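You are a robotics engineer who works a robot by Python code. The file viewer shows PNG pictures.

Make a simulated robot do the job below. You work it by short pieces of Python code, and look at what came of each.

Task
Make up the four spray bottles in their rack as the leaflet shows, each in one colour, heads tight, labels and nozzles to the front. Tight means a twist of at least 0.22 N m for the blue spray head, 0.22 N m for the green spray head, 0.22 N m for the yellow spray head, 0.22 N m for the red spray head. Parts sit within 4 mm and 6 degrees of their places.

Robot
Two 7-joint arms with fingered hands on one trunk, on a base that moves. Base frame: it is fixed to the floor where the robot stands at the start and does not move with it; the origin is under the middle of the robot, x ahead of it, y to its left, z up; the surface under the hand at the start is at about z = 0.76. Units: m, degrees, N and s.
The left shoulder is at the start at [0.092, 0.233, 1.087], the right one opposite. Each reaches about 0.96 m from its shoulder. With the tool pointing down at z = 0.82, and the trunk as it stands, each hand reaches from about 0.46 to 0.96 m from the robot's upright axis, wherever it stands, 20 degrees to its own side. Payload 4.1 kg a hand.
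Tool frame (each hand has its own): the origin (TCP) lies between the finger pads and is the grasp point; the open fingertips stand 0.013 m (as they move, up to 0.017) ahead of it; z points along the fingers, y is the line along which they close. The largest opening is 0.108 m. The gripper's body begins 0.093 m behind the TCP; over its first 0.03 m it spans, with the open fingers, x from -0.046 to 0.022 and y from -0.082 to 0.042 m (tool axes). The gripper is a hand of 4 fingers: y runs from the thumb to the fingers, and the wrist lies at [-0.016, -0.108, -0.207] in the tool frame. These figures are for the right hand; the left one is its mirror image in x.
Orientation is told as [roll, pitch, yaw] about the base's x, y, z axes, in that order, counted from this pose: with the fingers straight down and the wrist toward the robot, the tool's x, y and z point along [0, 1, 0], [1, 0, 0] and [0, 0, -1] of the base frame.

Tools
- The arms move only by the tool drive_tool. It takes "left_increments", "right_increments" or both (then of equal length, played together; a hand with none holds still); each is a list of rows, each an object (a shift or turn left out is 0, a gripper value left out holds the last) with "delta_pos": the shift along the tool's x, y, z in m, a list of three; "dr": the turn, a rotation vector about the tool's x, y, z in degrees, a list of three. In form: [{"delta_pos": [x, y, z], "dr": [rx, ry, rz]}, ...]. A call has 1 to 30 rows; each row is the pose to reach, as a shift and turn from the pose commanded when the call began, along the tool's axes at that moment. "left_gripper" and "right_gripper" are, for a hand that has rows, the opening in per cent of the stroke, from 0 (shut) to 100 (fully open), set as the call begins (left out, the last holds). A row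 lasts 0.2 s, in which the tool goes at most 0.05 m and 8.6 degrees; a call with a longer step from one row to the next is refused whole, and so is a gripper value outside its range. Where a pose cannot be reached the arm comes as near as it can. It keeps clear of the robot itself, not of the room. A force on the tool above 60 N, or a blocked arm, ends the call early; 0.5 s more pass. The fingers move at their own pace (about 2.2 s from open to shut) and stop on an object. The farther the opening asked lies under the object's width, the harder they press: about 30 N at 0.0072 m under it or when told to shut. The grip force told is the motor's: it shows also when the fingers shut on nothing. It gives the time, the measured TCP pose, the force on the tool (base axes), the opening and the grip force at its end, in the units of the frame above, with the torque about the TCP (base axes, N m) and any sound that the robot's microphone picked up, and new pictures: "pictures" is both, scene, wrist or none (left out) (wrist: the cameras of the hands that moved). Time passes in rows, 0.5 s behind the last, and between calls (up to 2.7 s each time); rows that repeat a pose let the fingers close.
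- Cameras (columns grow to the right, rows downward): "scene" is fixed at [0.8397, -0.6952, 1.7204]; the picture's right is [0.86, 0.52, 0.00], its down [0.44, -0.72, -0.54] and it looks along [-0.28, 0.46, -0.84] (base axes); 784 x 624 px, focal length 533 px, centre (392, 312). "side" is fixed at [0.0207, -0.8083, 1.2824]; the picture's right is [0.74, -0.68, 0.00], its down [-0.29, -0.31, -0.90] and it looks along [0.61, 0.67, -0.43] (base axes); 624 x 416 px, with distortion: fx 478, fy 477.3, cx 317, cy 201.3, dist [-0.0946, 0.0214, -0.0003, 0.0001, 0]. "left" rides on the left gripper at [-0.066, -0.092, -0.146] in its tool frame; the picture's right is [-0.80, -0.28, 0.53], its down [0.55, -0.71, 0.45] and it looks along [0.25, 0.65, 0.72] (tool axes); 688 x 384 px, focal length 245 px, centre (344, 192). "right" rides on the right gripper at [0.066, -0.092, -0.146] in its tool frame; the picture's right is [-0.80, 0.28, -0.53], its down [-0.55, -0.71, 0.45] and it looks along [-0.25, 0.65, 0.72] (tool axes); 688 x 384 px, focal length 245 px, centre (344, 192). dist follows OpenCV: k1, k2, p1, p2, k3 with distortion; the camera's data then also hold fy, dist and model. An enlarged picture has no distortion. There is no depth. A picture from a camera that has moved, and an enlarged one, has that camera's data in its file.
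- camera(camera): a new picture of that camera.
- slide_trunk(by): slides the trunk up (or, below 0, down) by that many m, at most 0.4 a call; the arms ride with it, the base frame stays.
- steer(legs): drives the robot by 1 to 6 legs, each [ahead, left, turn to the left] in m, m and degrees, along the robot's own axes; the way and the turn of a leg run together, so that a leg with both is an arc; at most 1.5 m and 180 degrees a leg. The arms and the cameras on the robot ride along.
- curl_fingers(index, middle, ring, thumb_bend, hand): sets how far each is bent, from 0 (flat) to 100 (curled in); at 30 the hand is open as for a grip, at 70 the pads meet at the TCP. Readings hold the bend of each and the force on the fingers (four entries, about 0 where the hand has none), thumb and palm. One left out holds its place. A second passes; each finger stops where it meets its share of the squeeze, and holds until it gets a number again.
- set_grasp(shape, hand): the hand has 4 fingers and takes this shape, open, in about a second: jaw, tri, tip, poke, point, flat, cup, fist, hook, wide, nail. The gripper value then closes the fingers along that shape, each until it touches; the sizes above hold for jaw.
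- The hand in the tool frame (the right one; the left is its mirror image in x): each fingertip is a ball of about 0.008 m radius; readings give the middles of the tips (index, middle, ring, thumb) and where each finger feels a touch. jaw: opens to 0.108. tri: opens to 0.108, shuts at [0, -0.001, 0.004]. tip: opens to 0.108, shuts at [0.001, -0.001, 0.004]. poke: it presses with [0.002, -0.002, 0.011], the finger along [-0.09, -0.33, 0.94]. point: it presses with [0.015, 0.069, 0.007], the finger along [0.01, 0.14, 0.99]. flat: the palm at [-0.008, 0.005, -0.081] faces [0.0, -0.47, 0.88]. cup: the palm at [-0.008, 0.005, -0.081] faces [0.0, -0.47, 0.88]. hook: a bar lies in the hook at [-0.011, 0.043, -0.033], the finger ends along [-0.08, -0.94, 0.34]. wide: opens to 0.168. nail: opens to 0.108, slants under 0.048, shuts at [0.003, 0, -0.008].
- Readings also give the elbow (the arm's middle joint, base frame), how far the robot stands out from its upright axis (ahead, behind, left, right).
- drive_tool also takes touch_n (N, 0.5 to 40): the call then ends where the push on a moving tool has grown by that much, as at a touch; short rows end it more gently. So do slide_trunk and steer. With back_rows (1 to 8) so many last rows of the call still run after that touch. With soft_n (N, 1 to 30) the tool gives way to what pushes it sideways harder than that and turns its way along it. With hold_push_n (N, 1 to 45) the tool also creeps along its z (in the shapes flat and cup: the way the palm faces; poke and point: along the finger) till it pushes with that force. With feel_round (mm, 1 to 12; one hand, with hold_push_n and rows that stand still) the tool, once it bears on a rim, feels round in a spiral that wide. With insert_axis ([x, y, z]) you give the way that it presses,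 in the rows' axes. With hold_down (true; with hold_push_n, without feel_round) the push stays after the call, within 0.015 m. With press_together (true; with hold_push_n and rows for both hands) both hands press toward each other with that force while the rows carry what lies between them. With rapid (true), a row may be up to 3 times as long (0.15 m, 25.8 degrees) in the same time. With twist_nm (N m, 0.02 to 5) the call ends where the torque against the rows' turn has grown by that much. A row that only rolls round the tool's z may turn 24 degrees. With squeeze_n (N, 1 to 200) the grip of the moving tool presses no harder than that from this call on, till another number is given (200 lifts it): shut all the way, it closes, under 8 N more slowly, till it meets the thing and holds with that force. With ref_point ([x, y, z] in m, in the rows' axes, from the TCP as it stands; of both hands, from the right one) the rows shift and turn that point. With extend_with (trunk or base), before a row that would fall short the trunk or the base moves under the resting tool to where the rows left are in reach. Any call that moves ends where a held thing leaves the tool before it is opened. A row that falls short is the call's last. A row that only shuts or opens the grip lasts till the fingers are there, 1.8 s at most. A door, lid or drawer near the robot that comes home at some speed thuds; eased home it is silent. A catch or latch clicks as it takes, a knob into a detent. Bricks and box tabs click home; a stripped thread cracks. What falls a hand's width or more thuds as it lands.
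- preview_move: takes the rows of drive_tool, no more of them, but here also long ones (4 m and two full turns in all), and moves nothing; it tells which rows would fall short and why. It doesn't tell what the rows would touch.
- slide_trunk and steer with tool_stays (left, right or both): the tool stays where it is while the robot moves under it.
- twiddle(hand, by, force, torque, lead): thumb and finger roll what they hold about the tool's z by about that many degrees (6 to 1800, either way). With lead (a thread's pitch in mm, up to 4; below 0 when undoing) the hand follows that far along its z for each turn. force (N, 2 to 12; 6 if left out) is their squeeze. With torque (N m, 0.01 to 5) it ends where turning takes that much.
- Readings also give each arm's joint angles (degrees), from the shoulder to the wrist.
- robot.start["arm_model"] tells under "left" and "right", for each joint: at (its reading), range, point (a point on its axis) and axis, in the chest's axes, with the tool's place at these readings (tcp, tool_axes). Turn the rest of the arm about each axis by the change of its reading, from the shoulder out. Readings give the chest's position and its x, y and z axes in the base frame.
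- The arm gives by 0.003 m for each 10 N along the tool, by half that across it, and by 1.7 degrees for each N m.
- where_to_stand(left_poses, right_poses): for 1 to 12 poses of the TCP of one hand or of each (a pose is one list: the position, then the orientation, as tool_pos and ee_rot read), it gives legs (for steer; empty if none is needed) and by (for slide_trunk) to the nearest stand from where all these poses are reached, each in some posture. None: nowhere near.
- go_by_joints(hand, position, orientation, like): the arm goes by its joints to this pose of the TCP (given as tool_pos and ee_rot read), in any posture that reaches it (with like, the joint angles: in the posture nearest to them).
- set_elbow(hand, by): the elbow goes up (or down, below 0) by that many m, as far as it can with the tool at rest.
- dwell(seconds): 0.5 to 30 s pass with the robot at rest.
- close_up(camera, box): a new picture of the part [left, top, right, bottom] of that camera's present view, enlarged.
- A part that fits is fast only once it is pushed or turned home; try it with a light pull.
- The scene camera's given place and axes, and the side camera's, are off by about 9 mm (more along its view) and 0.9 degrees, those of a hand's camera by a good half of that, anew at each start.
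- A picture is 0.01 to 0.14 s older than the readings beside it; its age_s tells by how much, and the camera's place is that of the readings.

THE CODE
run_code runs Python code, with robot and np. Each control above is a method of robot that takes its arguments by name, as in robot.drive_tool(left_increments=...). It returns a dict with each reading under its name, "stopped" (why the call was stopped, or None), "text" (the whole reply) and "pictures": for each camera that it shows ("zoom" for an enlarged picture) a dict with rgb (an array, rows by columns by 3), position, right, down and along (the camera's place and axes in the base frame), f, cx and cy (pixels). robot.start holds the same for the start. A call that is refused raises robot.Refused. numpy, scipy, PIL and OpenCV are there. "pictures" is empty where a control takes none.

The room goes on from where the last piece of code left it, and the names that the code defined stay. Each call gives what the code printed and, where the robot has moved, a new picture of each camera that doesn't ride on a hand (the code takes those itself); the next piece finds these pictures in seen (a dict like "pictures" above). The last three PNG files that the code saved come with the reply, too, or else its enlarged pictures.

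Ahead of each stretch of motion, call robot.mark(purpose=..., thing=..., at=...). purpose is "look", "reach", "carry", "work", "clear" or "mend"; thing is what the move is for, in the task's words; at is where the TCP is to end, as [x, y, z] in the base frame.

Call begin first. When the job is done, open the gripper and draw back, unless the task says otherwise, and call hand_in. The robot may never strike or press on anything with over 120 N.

Request:
begin()

```text
The code runs in /workdir/runs/start0.
t: 0.0
left_tool_pos: [0.6714, 0.0582, 1.0469]
left_ee_rot: [0.1, 0.2, 0.0]
left_wrist_force: [0.4, -0.3, 1.0]
left_torque: [0.02, -0.02, -0.02]
left_width: 0.1076
left_gripper_force: 0.0
left_shape: jaw
left_bend: [30.0, 30.0, 30.0, 30.0]
left_finger forces: [0.1, 0.0, 0.1, 0.0, 0.1, 0.0]
left_fingertips: [[-0.0097, 0.0608, 0.0047], [0.01, 0.0619, 0.0043], [0.0278, 0.0618, -0.0004], [0.0072, -0.0611, 0.0021]]
left_joint angles: [85.2, 42.3, -53.5, 108.3, 61.4, -100.3, 75.6]
left_elbow: [0.4495, 0.372, 1.1194]
right_tool_pos: [0.5031, -0.4348, 1.1097]
right_ee_rot: [0.0, 0.1, 0.0]
right_wrist_force: [0.1, 0.8, -0.1]
right_torque: [-0.01, 0.02, -0.03]
right_width: 0.1074
right_gripper_force: 0.0
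right_shape: jaw
right_bend: [30.0, 30.0, 30.0, 30.0]
right_finger forces: [0.0, 0.1, 0.1, 0.0, 0.0, 0.1]
right_fingertips: [[0.0095, 0.0601, 0.0038], [-0.0102, 0.0623, 0.0039], [-0.0275, 0.0619, -0.0003], [-0.0072, -0.0608, 0.002]]
right_joint angles: [18.8, 131.9, -5.0, 123.7, 111.8, -49.1, 36.4]
right_elbow: [0.0546, -0.5252, 1.3257]
trunk travel left (down, up): [-0.575, 0.365]
robot x, y, heading: [0.0014, 0.0022, -0.1]
stands out: [0.754, 0.289, 0.439, 0.611]
chest position: [0.0036, -0.0016, 1.0686]
chest axes: [[1.0, 0.0, -0.0035], [0.0, 1.0, 0.0012], [0.0035, -0.0012, 1.0]]
at 0 s; pictures: scene, side
```

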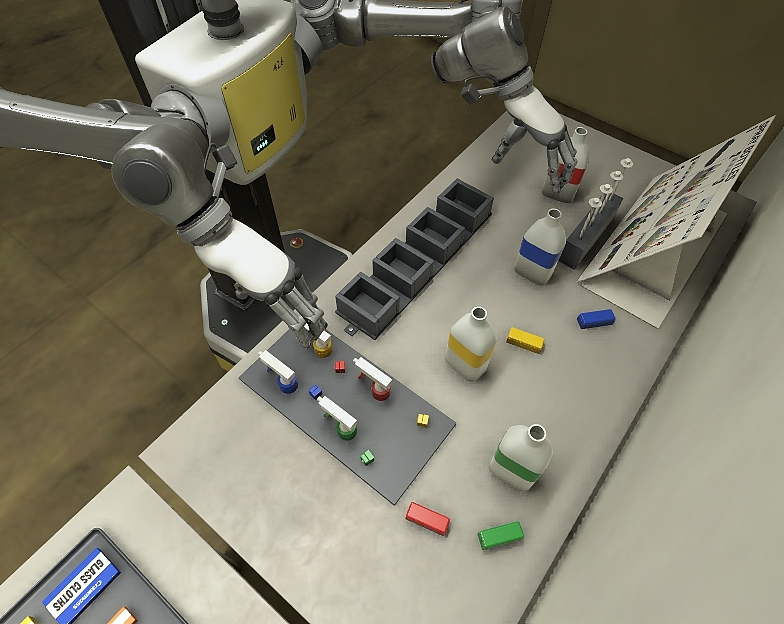

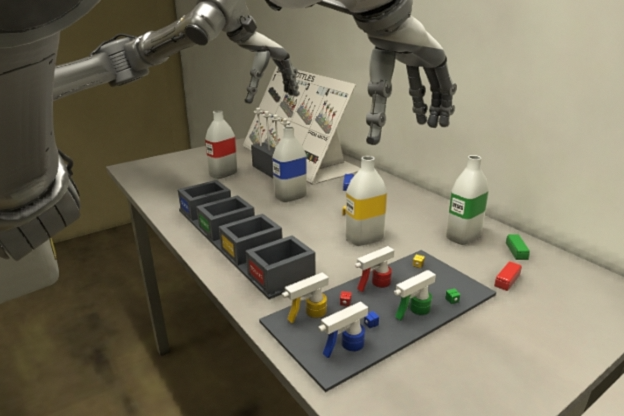

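```python
from PIL import Image
import cv2, json
def save(p, name):
    Image.fromarray(p['rgb']).save(name)
print(robot.start.keys())
print(robot.start['pictures'].keys())
for k,p in robot.start['pictures'].items():
    print(k,{a:b for a,b in p.items() if a!='rgb'})
r=robot.close_up(camera='side',box=[230,60,380,190]); save(r['pictures']['zoom'],'z1.png')
print({a:b for a,b in r['pictures']['zoom'].items() if a!='rgb'}, r['pictures']['zoom']['rgb'].shape)
r=robot.close_up(camera='scene',box=[570,100,784,340]); save(r['pictures']['zoom'],'z2.png')
r=robot.camera(camera='left'); save(r['pictures']['left'],'l.png')
print(robot.start['arm_model'])
```

```text
dict_keys(['stopped', 'text', 't', 'left_tool_pos', 'left_ee_rot', 'left_wrist_force', 'left_torque', 'left_width', 'left_gripper_force', 'left_shape', 'left_bend', 'left_finger forces', 'left_fingertips', 'left_joint angles', 'left_elbow', 'right_tool_pos', 'right_ee_rot', 'right_wrist_force', 'right_torque', 'right_width', 'right_gripper_force', 'right_shape', 'right_bend', 'right_finger forces', 'right_fingertips', 'right_joint angles', 'right_elbow', 'trunk travel left (down, up)', 'robot x, y, heading', 'stands out', 'chest position', 'chest axes', 'pictures', 'arm_model'])
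dict_keys(['scene', 'right', 'left', 'side'])
scene {'position': array([ 0.8397, -0.6952,  1.7204]), 'right': array([0.8555, 0.5177, 0.    ]), 'down': array([ 0.4368, -0.7217, -0.537 ]), 'along': array([-0.278 ,  0.4594, -0.8436]), 'f': 533.2, 'cx': 392.0, 'cy': 312.0, 'age_s': 0.043}
right {'position': array([ 0.4116, -0.3684,  1.255 ]), 'right': array([ 0.2831, -0.7985,  0.5313]), 'down': array([-0.7071, -0.548 , -0.4468]), 'along': array([ 0.648 , -0.2492, -0.7198]), 'f': 245.4, 'cx': 344.0, 'cy': 192.0, 'age_s': 0.037}
left {'position': array([ 0.5799, -0.0067,  1.1927]), 'right': array([-0.2825, -0.7976, -0.5328]), 'down': array([-0.7073,  0.5484, -0.446 ]), 'along': array([ 0.648 ,  0.2509, -0.7191]), 'f': 245.4, 'cx': 344.0, 'cy': 192.0, 'age_s': 0.042}
side {'position': array([ 0.0207, -0.8083,  1.2824]), 'right': array([ 0.7375, -0.6753,  0.    ]), 'down': array([-0.2883, -0.3148, -0.9043]), 'along': array([ 0.6107,  0.667 , -0.4268]), 'f': 478.0, 'cx': 317.0, 'cy': 201.3, 'fy': 477.3, 'dist': array([-0.0946,  0.0214, -0.0003,  0.0001,  0.    ]), 'model': 'radial', 'age_s': 0.046}
{'position': array([ 0.0207, -0.8083,  1.2824]), 'right': array([ 0.7375, -0.6753,  0.    ]), 'down': array([-0.2883, -0.3148, -0.9043]), 'along': array([ 0.6107,  0.667 , -0.4268]), 'f': 1501.7, 'cx': 350.2, 'cy': 449.4, 'age_s': 0.046} (414, 624, 3)
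{'left': {'at': [85.16, 42.25, -53.51, 108.27, 61.4, -100.34, 75.62], 'range': [[-66.0, 170.0], [-23.0, 147.0], [-147.0, 147.0], [2.0, 144.0], [-164.0, 164.0], [-115.0, 115.0], [-172.0, 172.0]], 'point': [[0.0663, 0.167, 0.0003], [0.0879, 0.2347, 0.0193], [0.1916, 0.2838, 0.0256], [0.4457, 0.3711, 0.0506], [0.4856, 0.2748, 0.0863], [0.5551, 0.0772, 0.1902], [0.5885, 0.0772, 0.1464]], 'axis': [[0.001, -0.9557, -0.2944], [0.0811, -0.2933, 0.9526], [-0.9024, -0.4274, -0.0547], [0.1864, -0.2728, -0.9439], [-0.086, 0.9525, -0.2922], [-0.7701, -0.2497, -0.5871], [-0.6065, 0.0008, 0.7951]], 'slides': [False, False, False, False, False, False, False], 'tcp': [0.6646, 0.0608, -0.0161], 'tool_axes': [[-0.0006, 1.0, -0.0014], [1.0, 0.0006, 0.0058], [0.0058, -0.0014, -1.0]]}, 'right': {'at': [18.78, 131.87, -4.99, 123.67, 111.76, -49.14, 36.37], 'range': [[-66.0, 170.0], [-23.0, 147.0], [-147.0, 147.0], [2.0, 144.0], [-164.0, 164.0], [-115.0, 115.0], [-172.0, 172.0]], 'point': [[0.0663, -0.1644, 0.0007], [0.0733, -0.2376, 0.002], [0.0576, -0.3238, 0.0762], [0.0515, -0.5237, 0.2574], [0.1579, -0.4954, 0.2627], [0.3864, -0.4473, 0.2523], [0.4198, -0.4474, 0.2086]], 'axis': [[-0.001, -0.955, 0.2967], [-0.9457, -0.0955, -0.3108], [-0.1367, -0.7504, 0.6467], [-0.2116, 0.6599, 0.721], [0.8812, 0.4479, -0.1514], [0.4711, -0.8049, 0.3608], [0.6065, -0.0014, -0.7951]], 'slides': [False, False, False, False, False, False, False], 'tcp': [0.4959, -0.4315, 0.046], 'tool_axes': [[0.0005, 1.0, -0.0014], [1.0, -0.0005, 0.0059], [0.0059, -0.0014, -1.0]]}}
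at 0 s; pictures: z1.png, z2.png, l.png
```

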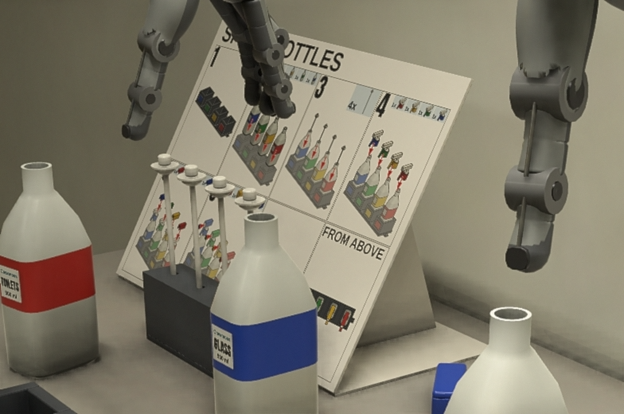

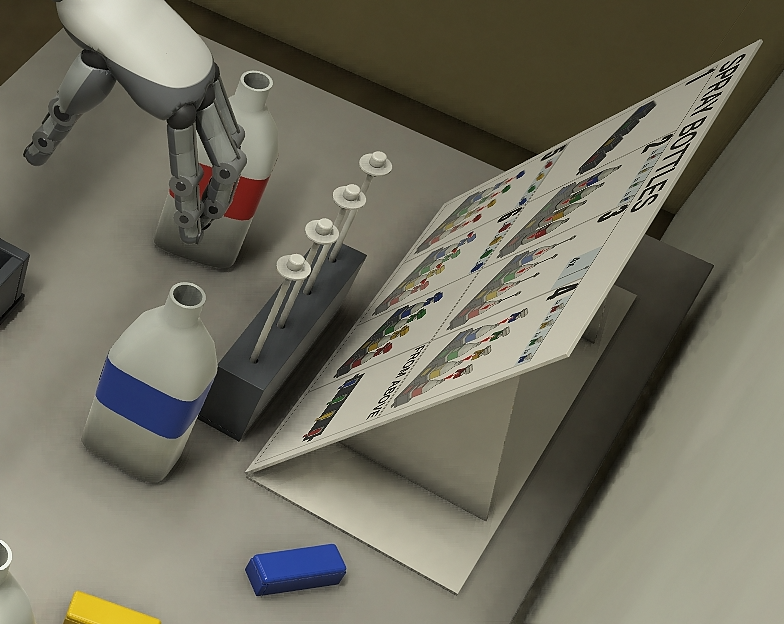

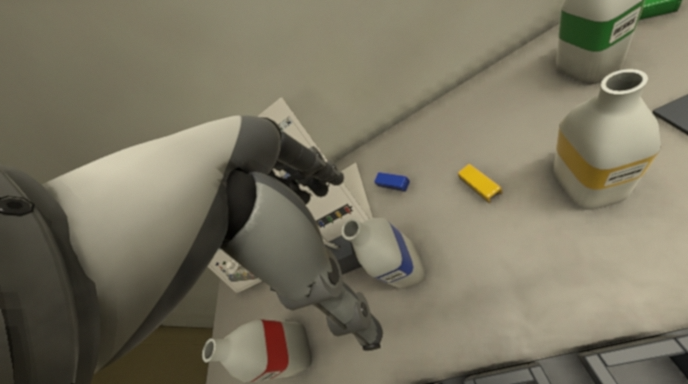

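```python
def Z(cam,box):
    return robot.close_up(camera=cam,box=list(box))['pictures']['zoom']
def ray(p,u,v):
    if 'dist' in p:
        K=np.array([[p['f'],0,p['cx']],[0,p['fy'],p['cy']],[0,0,1]])
        q=cv2.undistortPoints(np.array([[[u,v]]],float),K,np.array(p['dist']))[0,0]
        x,y=q
    else:
        x=(u-p['cx'])/p['f']; y=(v-p['cy'])/p['f']
    d=np.array(p['along'])+x*np.array(p['right'])+y*np.array(p['down'])
    return np.array(p['position']), d/np.linalg.norm(d)
def proj(p,X):
    X=np.atleast_2d(X)-np.array(p['position'])
    c=np.stack([X@np.array(p['right']),X@np.array(p['down']),X@np.array(p['along'])],1)
    x=c[:,0]/c[:,2]; y=c[:,1]/c[:,2]
    if 'dist' in p:
        k1,k2,p1,p2,k3=p['dist']; r2=x*x+y*y; g=1+k1*r2+k2*r2*r2+k3*r2**3
        x,y=x*g+2*p1*x*y+p2*(r2+2*x*x), y*g+p1*(r2+2*y*y)+2*p2*x*y
    return np.stack([p['cx']+p['f']*x,p['cy']+p.get('fy',p['f'])*y],1)
def onz(p,u,v,z):
    o,d=ray(p,u,v); return o+d*(z-o[2])/d[2]
def tri(obs):
    A=np.zeros((3,3));b=np.zeros(3);R=[]
    for p,u,v in obs:
        o,d=ray(p,u,v); M=np.eye(3)-np.outer(d,d); A+=M;b+=M@o;R.append((o,M))
    X=np.linalg.solve(A,b)
    return X,[round(float(np.linalg.norm(M@(X-o))),4) for o,M in R]
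S0=robot.start['pictures']
# leaflet corners in scene image
cs=np.array([[774,117.5],[701.5,237],[579,281],[657,174]],float)
def mosaic(cam,Pfun,W,H,boxes):
    out=np.zeros((H,W,3),np.uint8)
    uu,vv=np.meshgrid(np.arange(W),np.arange(H))
    X=Pfun(uu.ravel(),vv.ravel())
    for b in boxes:
        z=Z(cam,b); q=proj(z,X).astype(np.float32)
        mx=q[:,0].reshape(H,W); my=q[:,1].reshape(H,W)
        im=cv2.remap(z['rgb'],mx,my,cv2.INTER_CUBIC)
        m=(mx>1)&(my>1)&(mx<z['rgb'].shape[1]-2)&(my<z['rgb'].shape[0]-2)
        out[m]=im[m]
    return out
sc=S0['scene']; sd=S0['side']
TR,e1=tri([(sc,701.5,237),(sd,355.5,83.5)]); BR,e2=tri([(sc,579,281),(sd,312,182.5)]); TL,e3=tri([(sc,774,117.5),(sd,282,64)])
print(TR,e1,BR,e2,TL,e3)
def Pf(u,v): return TL+np.outer(u/1400,TR-TL)+np.outer(v/1000,BR-TR)
boxes=[[x,y,x+130,y+104] for x in (570,654) for y in (110,190)]
im=mosaic('scene',Pf,1450,1050,boxes); Image.fromarray(im).save('leaf_scene.png')
boxes=[[x,y,x+104,y+69] for x in (235,265) for y in (55,118)]
im=mosaic('side',Pf,1450,1050,boxes); Image.fromarray(im).save('leaf_side.png')
```

```text
[0.9831714  0.08827904 1.02060777] [0.001, 0.001] [0.83671818 0.1062755  0.76359833] [0.0024, 0.0024] [1.02909374 0.4700103  1.02574625] [0.0044, 0.0044]
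at 0 s; pictures: leaf_scene.png, leaf_side.png
```

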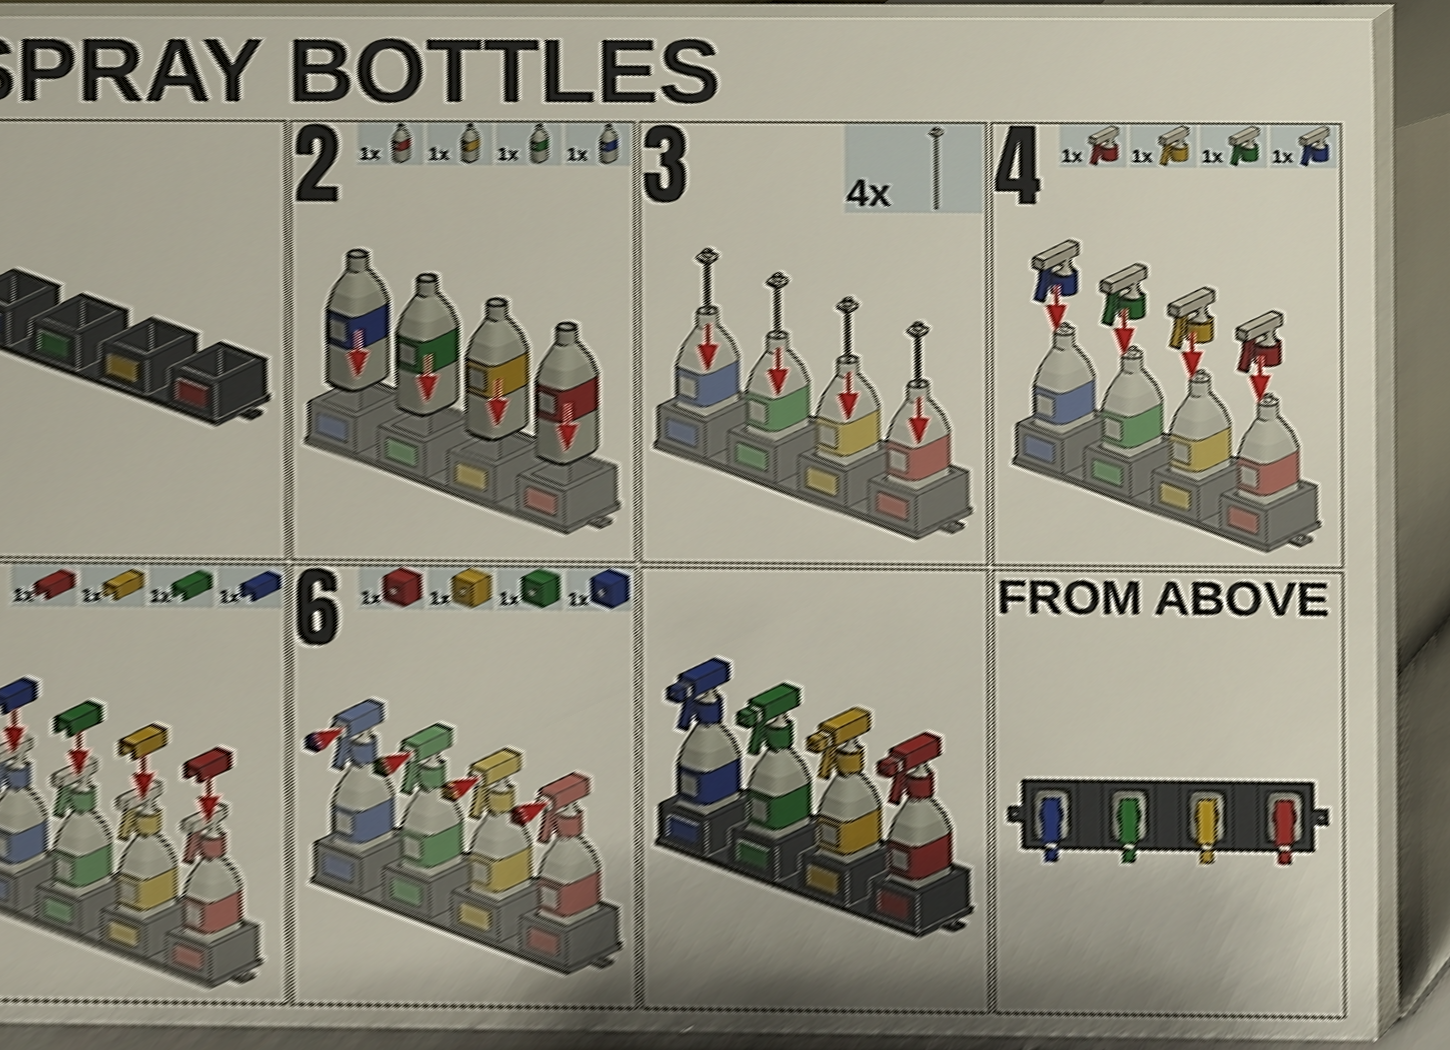

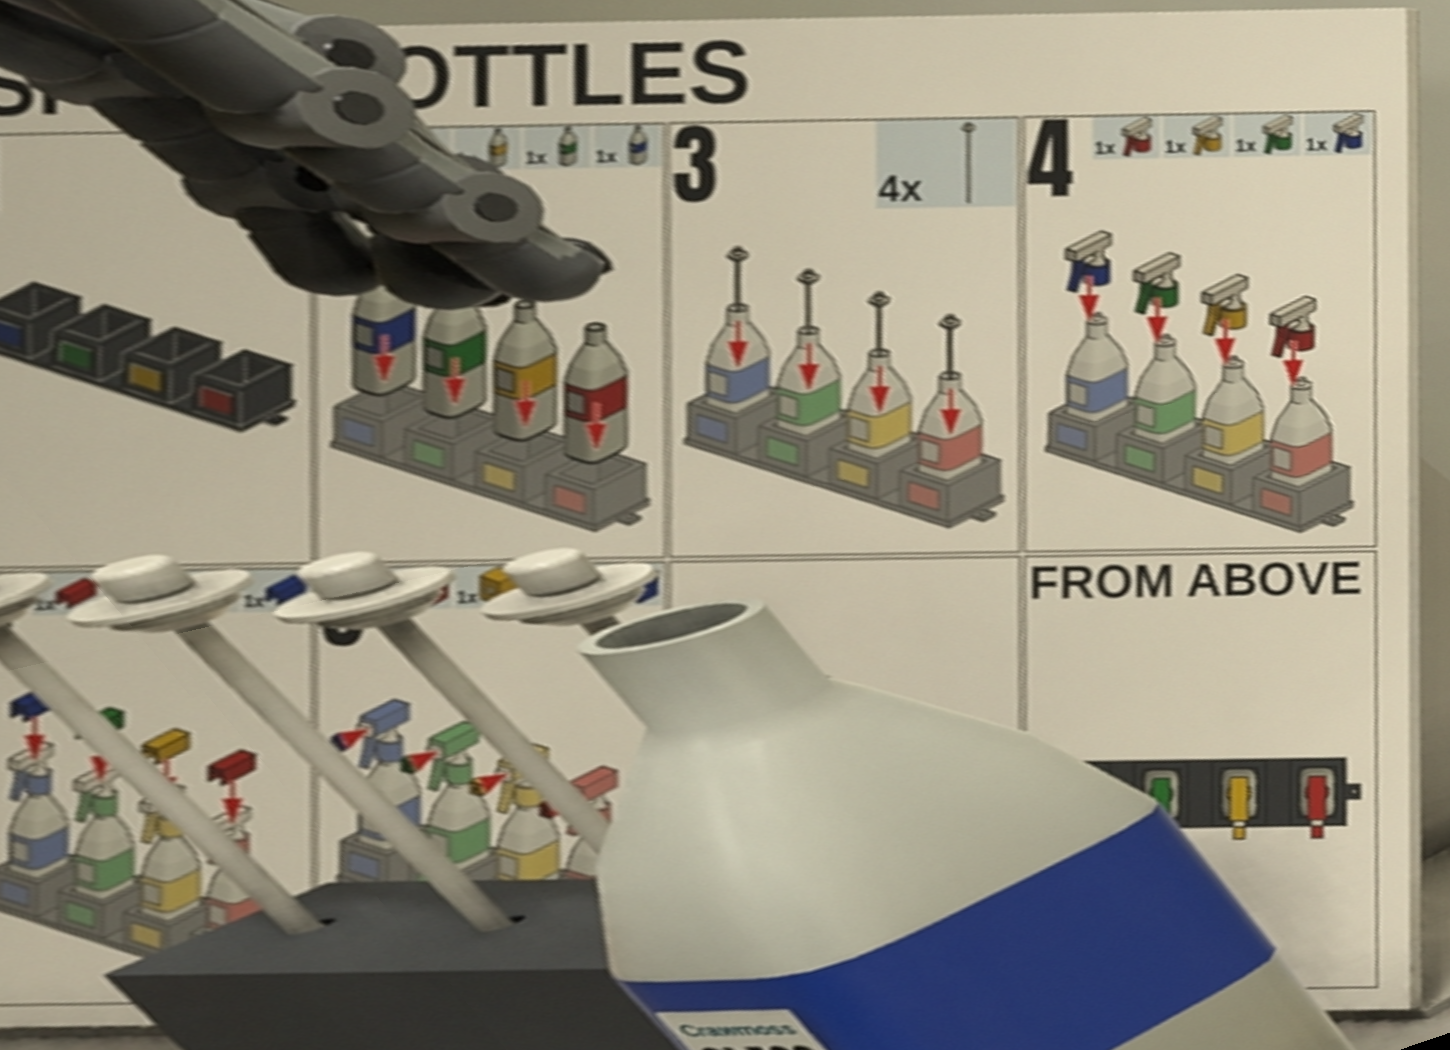

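```python
def Pf(u,v): return TL+np.outer((u/2.0-120)/1400,TR-TL)+np.outer((v/2.0+540)/1000,BR-TR)
boxes=[[x,y,x+130,y+104] for x in (570,654) for y in (110,190)]
im=mosaic('scene',Pf,1600,960,boxes); Image.fromarray(im).save('leaf_scene.png')
za=Z('side',[270,240,470,373]); save(za,'a.png')
zb=Z('scene',[240,320,440,480]); save(zb,'b.png')
```

```text
at 0 s; pictures: leaf_scene.png, a.png, b.png
```

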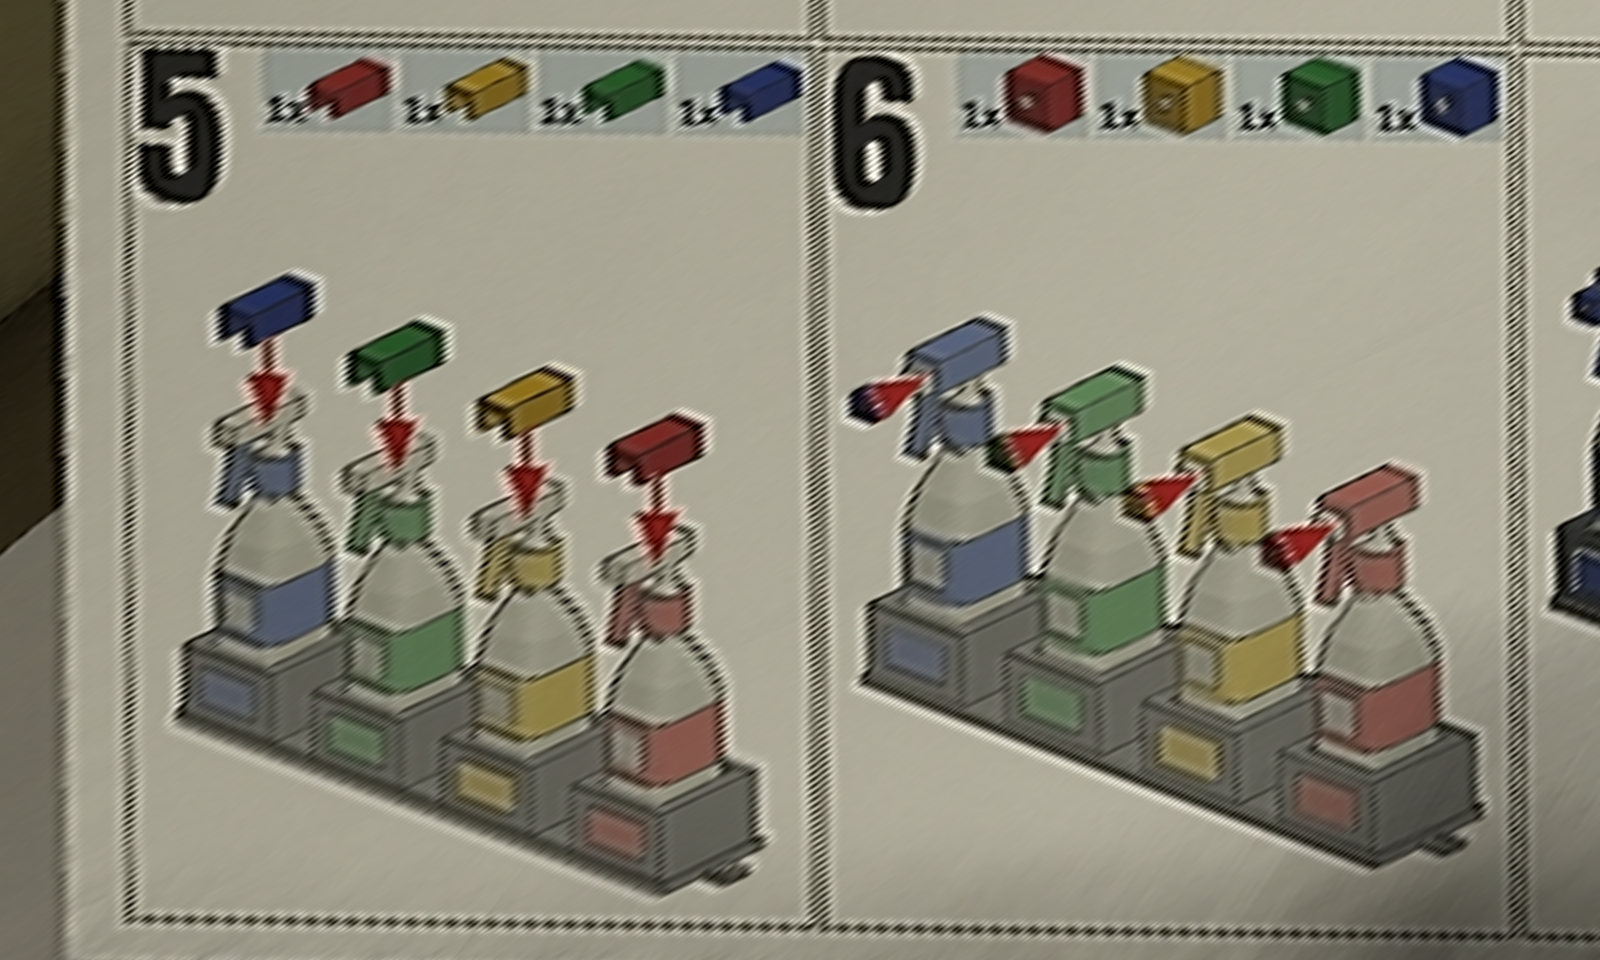

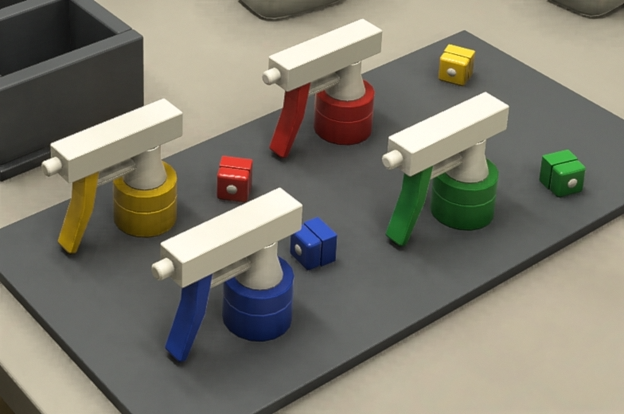

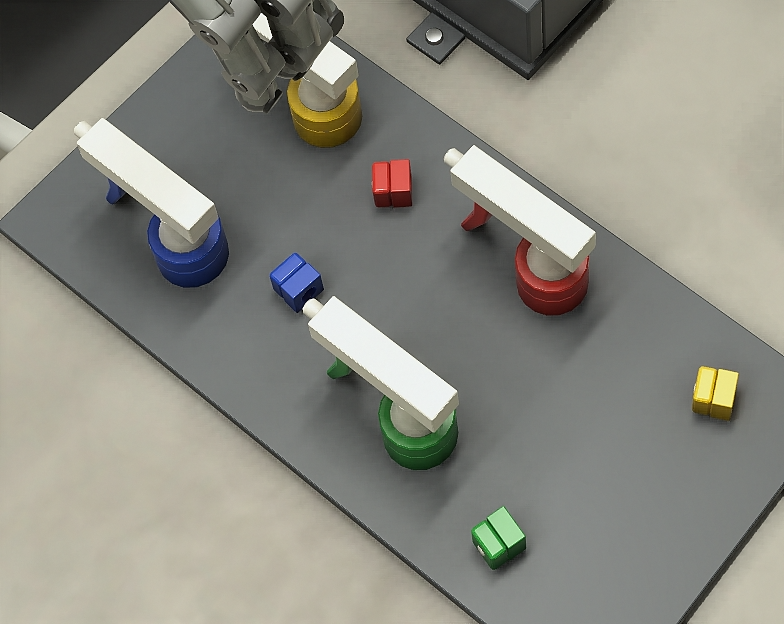

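```python
zr_s=Z('scene',[320,170,520,350]); save(zr_s,'a.png')
zr_d=Z('side',[165,170,345,305]); save(zr_d,'b.png')
zc=Z('scene',[390,400,590,560]); save(zc,'c.png')
```

```text
at 0 s; pictures: a.png, b.png, c.png
```

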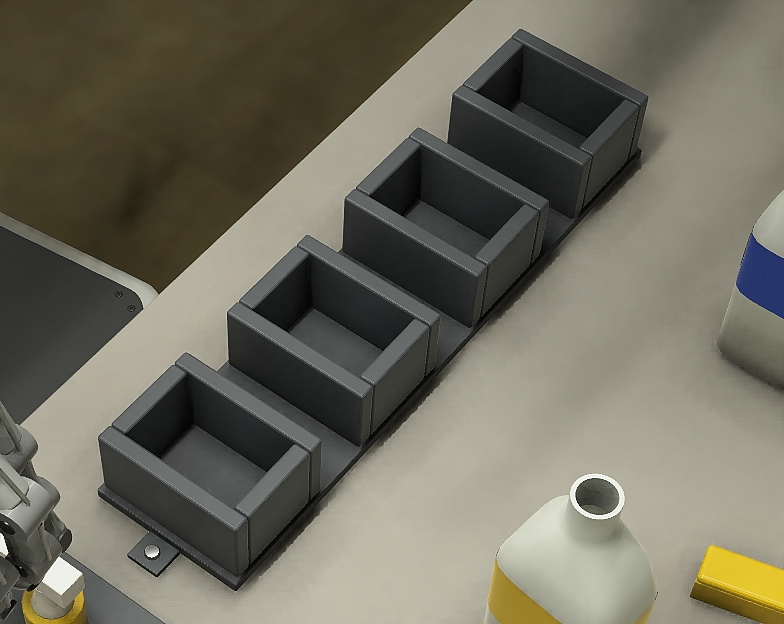

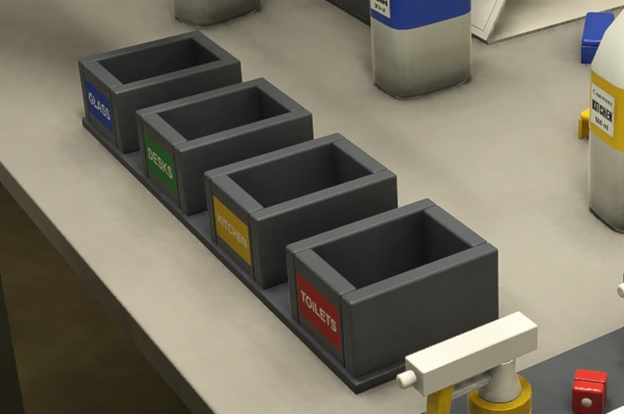

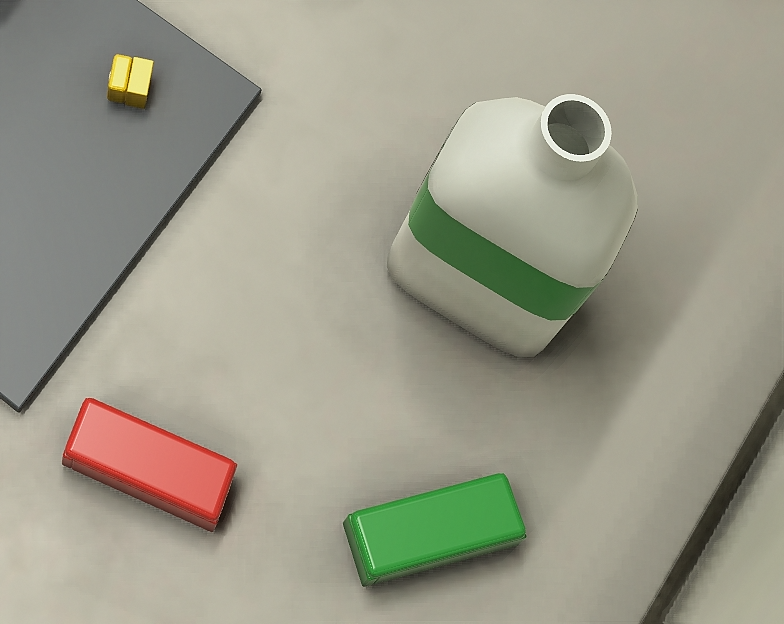

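```python
zd=Z('side',[330,140,560,300]); save(zd,'a.png')
ze=Z('scene',[430,195,630,385]); save(ze,'b.png')
r=robot.camera(camera='right'); save(r['pictures']['right'],'c.png')
```

```text
at 0 s; pictures: a.png, b.png, c.png
```

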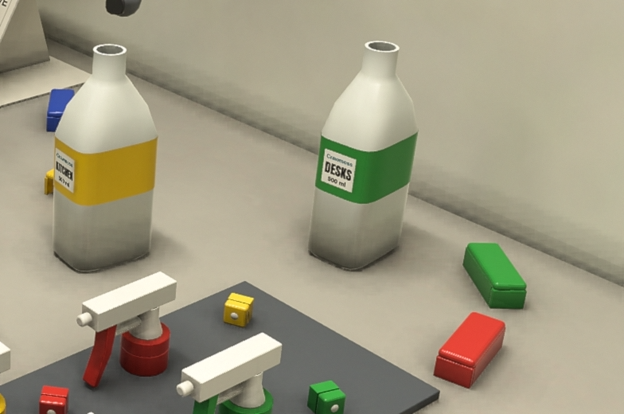

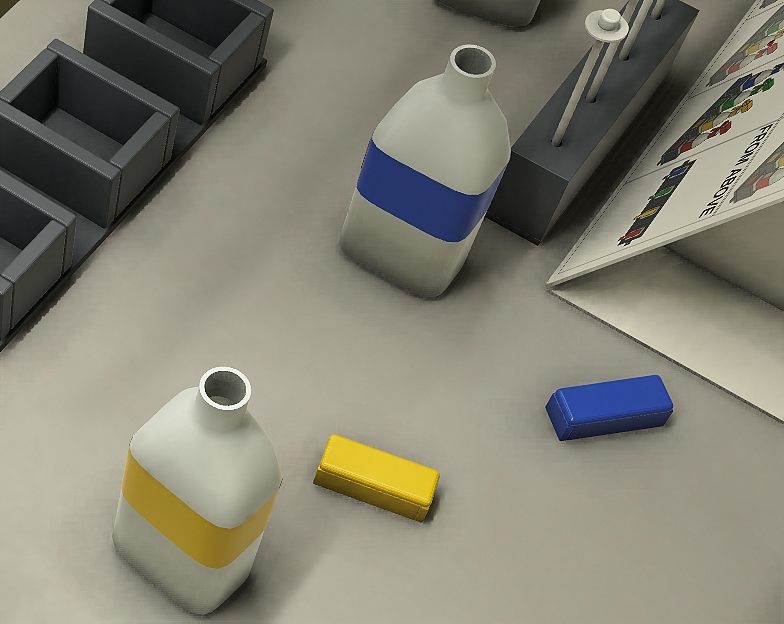

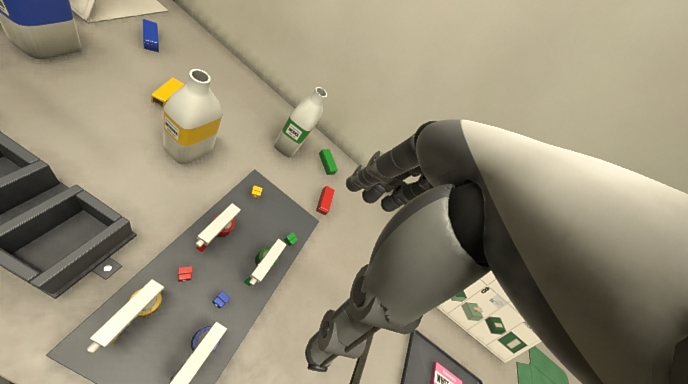

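```python
np.set_printoptions(precision=4,suppress=True,linewidth=160)
def T(name,obs):
    X,e=tri(obs); print(name,X,e); return X
# rack top outer corners
T('red FR',[(zr_s,99,434),(zr_d,342,297)])
T('red BR',[(zr_s,240,524),(zr_d,497,250)])
T('red FL',[(zr_s,186,353),(zr_d,287,245)])
T('red BL',[(zr_s,321,439),(zr_d,428,199)])
T('blue FL',[(zr_s,521,30),(zr_d,79,60)])
T('blue BL',[(zr_s,647,96),(zr_d,197,31)])
T('base FR',[(zr_s,98,492),(zr_d,357,388)])
T('green neck',[(zc,576,128),(zd,381.5,46)])
T('yellow neck',[(ze,225,388),(zd,110,49)])
T('blue head front top R',[(zb,80,141),(za,184,262)])
T('blue head back top R',[(zb,191,227),(za,302,206)])
T('blue head back top L',[(zb,215,204),(za,283,188)])
T('blue head front top L',[(zb,103,118),(za,161,243)])
T('green head back top R',[(zb,433,414),(za,508,107)])
T('red head back top R',[(zb,573,257),(za,382,32)])
T('yellow head back top R',[(zb,332,84),(za,182,114)])
zR1=Z('right',[0,150,344,384]); save(zR1,'a.png')
zR2=Z('right',[100,0,400,230]); save(zR2,'b.png')
zL1=Z('left',[400,0,688,230]); save(zL1,'c.png')
```

```text
red FR [ 0.4249 -0.2316  0.8249] [0.0007, 0.0007]
red BR [ 0.5296 -0.2436  0.8214] [0.0034, 0.0034]
red FL [ 0.4369 -0.1566  0.8227] [0.0015, 0.0015]
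red BL [ 0.5387 -0.1684  0.8216] [0.0022, 0.0022]
blue FL [0.4818 0.1966 0.8185] [0.002, 0.002]
blue BL [0.5827 0.1845 0.8187] [0.0021, 0.0021]
base FR [ 0.4239 -0.2403  0.7682] [0.0015, 0.0015]
green neck [ 0.8831 -0.3468  0.9483] [0.001, 0.001]
yellow neck [ 0.7152 -0.2016  0.9486] [0.0018, 0.0018]
blue head front top R [ 0.3903 -0.4274  0.8387] [0.0018, 0.0018]
blue head back top R [ 0.4625 -0.4358  0.8377] [0.0017, 0.0017]
blue head back top L [ 0.4652 -0.4206  0.8386] [0.0016, 0.0016]
blue head front top L [ 0.3916 -0.4113  0.8388] [0.0011, 0.0011]
green head back top R [ 0.6092 -0.4534  0.8374] [0.002, 0.002]
red head back top R [ 0.6223 -0.3559  0.8359] [0.0017, 0.0017]
yellow head back top R [ 0.4744 -0.3386  0.8369] [0.0015, 0.0015]
at 0 s; pictures: a.png, b.png, c.png
```

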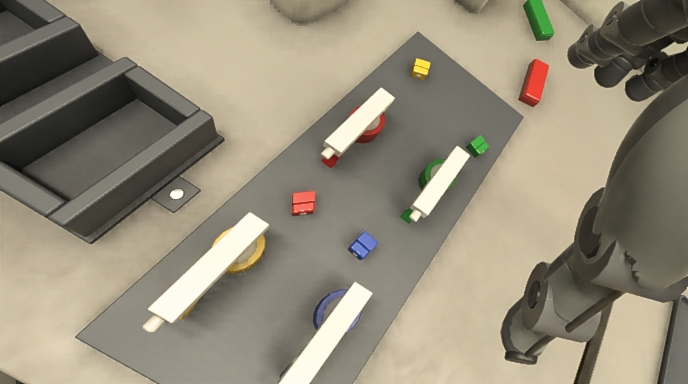

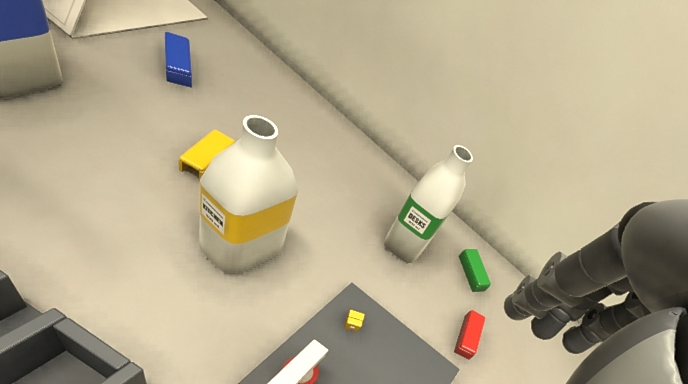

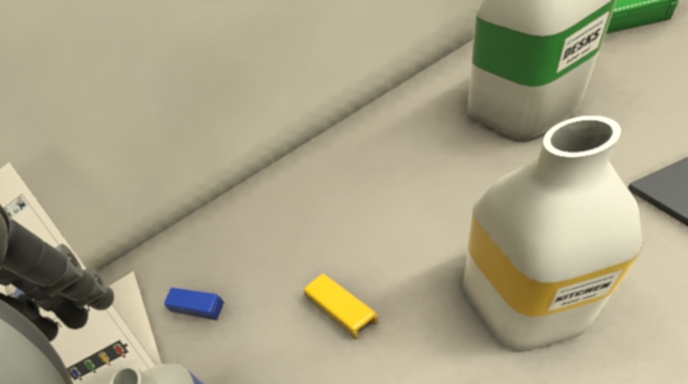

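```python
from scipy.spatial.transform import Rotation as Rot
from scipy.optimize import least_squares
from scipy import ndimage as ndi
SZ={'scene':(784,624),'side':(624,416),'left':(688,384),'right':(688,384)}
def Z(cam,box):
    p=robot.close_up(camera=cam,box=[float(b) for b in box])['pictures']['zoom']; p['cam']=cam; return p
def C(cam):
    p=robot.camera(camera=cam)['pictures'][cam]; p['cam']=cam; return p
for k in S0: S0[k]['cam']=k
def ZX(cam,X,k=6,base=None):
    b=base or (S0[cam] if cam in('scene','side') else C(cam))
    u,v=proj(b,X)[0]; W,H=SZ[cam]; w,h=W/k,H/k
    u=min(max(u,w/2),W-w/2); v=min(max(v,h/2),H-h/2)
    return Z(cam,[u-w/2,v-h/2,u+w/2,v+h/2])
def sheet(ims,name,cols=2,scale=1):
    ims=[i['rgb'] if isinstance(i,dict) else i for i in ims]
    if scale!=1: ims=[cv2.resize(i,None,fx=scale,fy=scale,interpolation=cv2.INTER_CUBIC) for i in ims]
    H=max(i.shape[0] for i in ims); W=max(i.shape[1] for i in ims); rows=(len(ims)+cols-1)//cols
    o=np.zeros((H*rows,W*cols,3),np.uint8)
    for n,i in enumerate(ims): o[n//cols*H:n//cols*H+i.shape[0], n%cols*W:n%cols*W+i.shape[1]]=i
    Image.fromarray(o).save(name)
a=[ZX('side',[0.43,-0.43,0.80]),ZX('side',[0.6,-0.42,0.80]),ZX('side',[0.78,0.22,0.90]),ZX('side',[0.83,-0.47,0.77])]
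sheet(a,'a.png')
b=[ZX('scene',[0.78,0.22,0.90]),ZX('scene',[0.52,-0.41,0.8]),ZX('scene',[0.83,-0.47,0.77]),ZX('scene',[0.84,-0.02,0.77])]
sheet(b,'b.png')
```

```text
at 0 s; pictures: a.png, b.png
```

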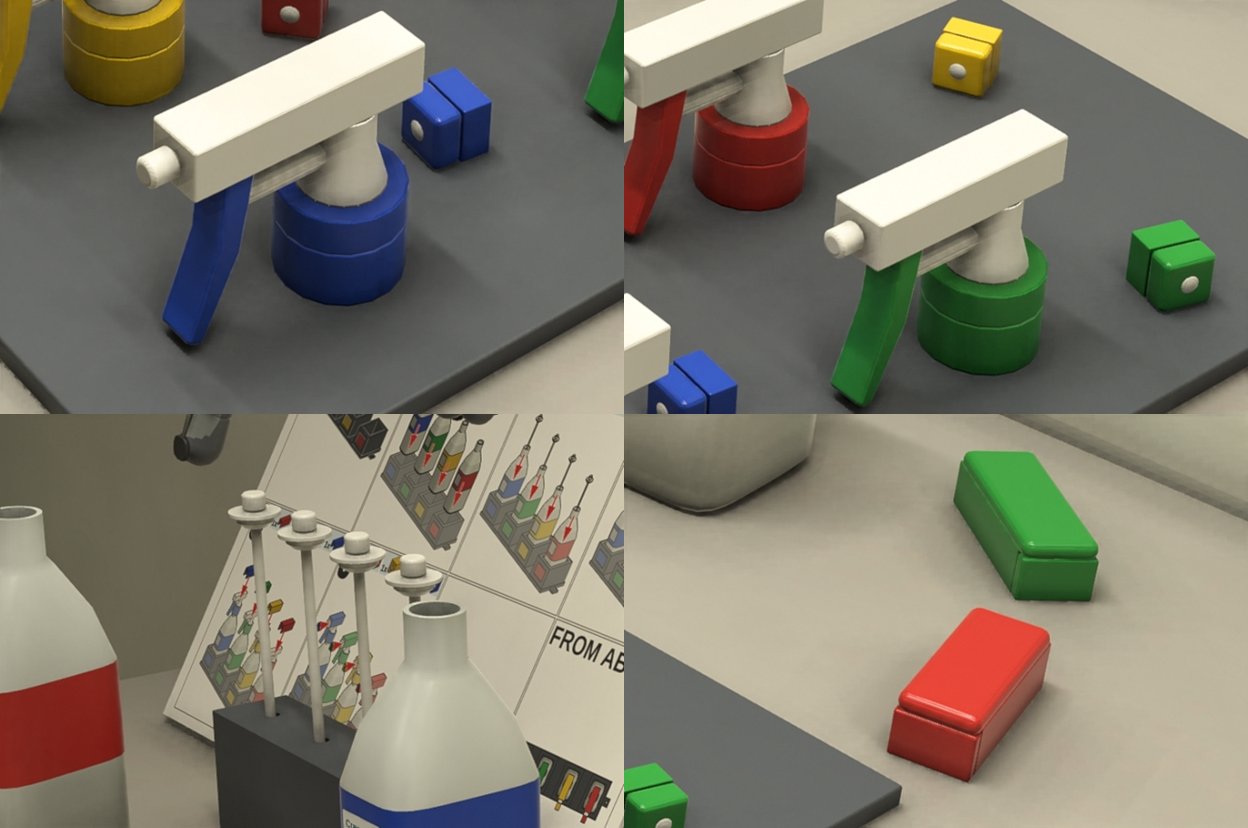

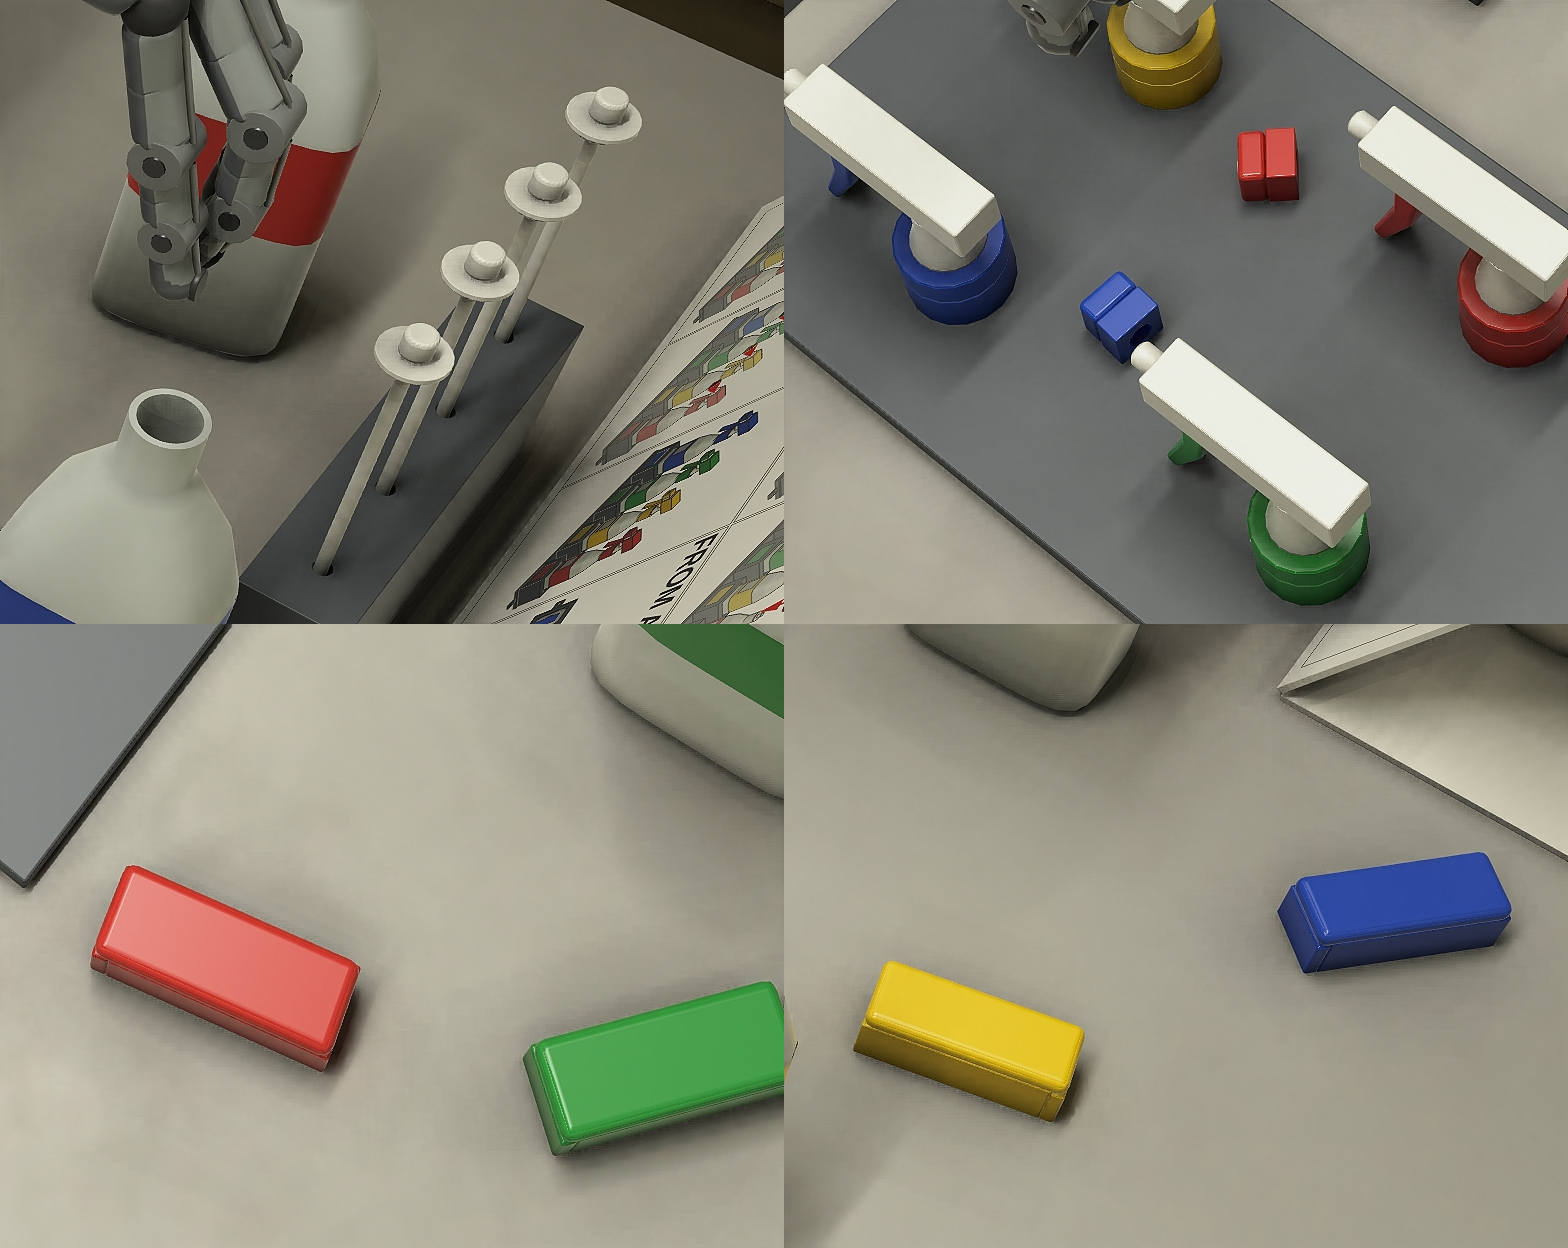

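```python
R0=np.array([[0,1,0],[1,0,0],[0,0,-1]],float).T
def rpy2R(e): return Rot.from_euler('xyz',e,degrees=True).as_matrix()@R0
def R2rpy(R): return Rot.from_matrix(R@R0.T).as_euler('xyz',degrees=True)
def pose(r,h): return np.array(r[h+'_tool_pos'],float), rpy2R(r[h+'_ee_rot'])
def tips(r,h):
    p,R=pose(r,h); return p+np.array(r[h+'_fingertips'])@R.T
CAL={k:np.zeros(6) for k in SZ}
def fix(p,cal=None):
    c=(cal or CAL)[p['cam']]
    R=np.stack([p['right'],p['down'],p['along']],1)
    U,_,Vt=np.linalg.svd(R); R=U@Vt
    q=dict(p); q['position']=np.array(p['position'])+R@c[:3]
    R=R@Rot.from_rotvec(c[3:]).as_matrix()
    q['right'],q['down'],q['along']=R.T
    return q
def P(p,X): return proj(fix(p),X)
def draw_balls(p,Xs,r=0.008):
    im=p['rgb'].copy(); q=fix(p)
    for X in Xs:
        u,v=proj(q,X)[0]; d=(X-q['position'])@q['along']
        cv2.circle(im,(int(u*16),int(v*16)),int(q['f']*r/d*16),(255,0,0),1,cv2.LINE_AA,4)
    return im
st=robot.start
tl,tr=tips(st,'left'),tips(st,'right')
zt={}
zt['sc_r']=ZX('scene',tr.mean(0)); zt['sc_l']=ZX('scene',(tl[1]+tl[3])/2)
zt['sd_r']=ZX('side',(tr[1]+tr[3])/2,4.5); zt['sd_l']=ZX('side',(tl[1]+tl[3])/2)
zt['r_f']=ZX('right',tr[1],5); zt['r_t']=ZX('right',tr[3],5); zt['l_f']=ZX('left',tl[1],5); zt['l_t']=ZX('left',tl[3],5)
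allt=np.vstack([tl,tr])
sheet([draw_balls(zt[k],allt) for k in('sc_r','sc_l','sd_r','sd_l')],'a.png')
sheet([draw_balls(zt[k],tr if k[0]=='r' else tl) for k in('r_f','r_t','l_f','l_t')],'b.png')
```

```text
at 0 s; pictures: a.png, b.png
```

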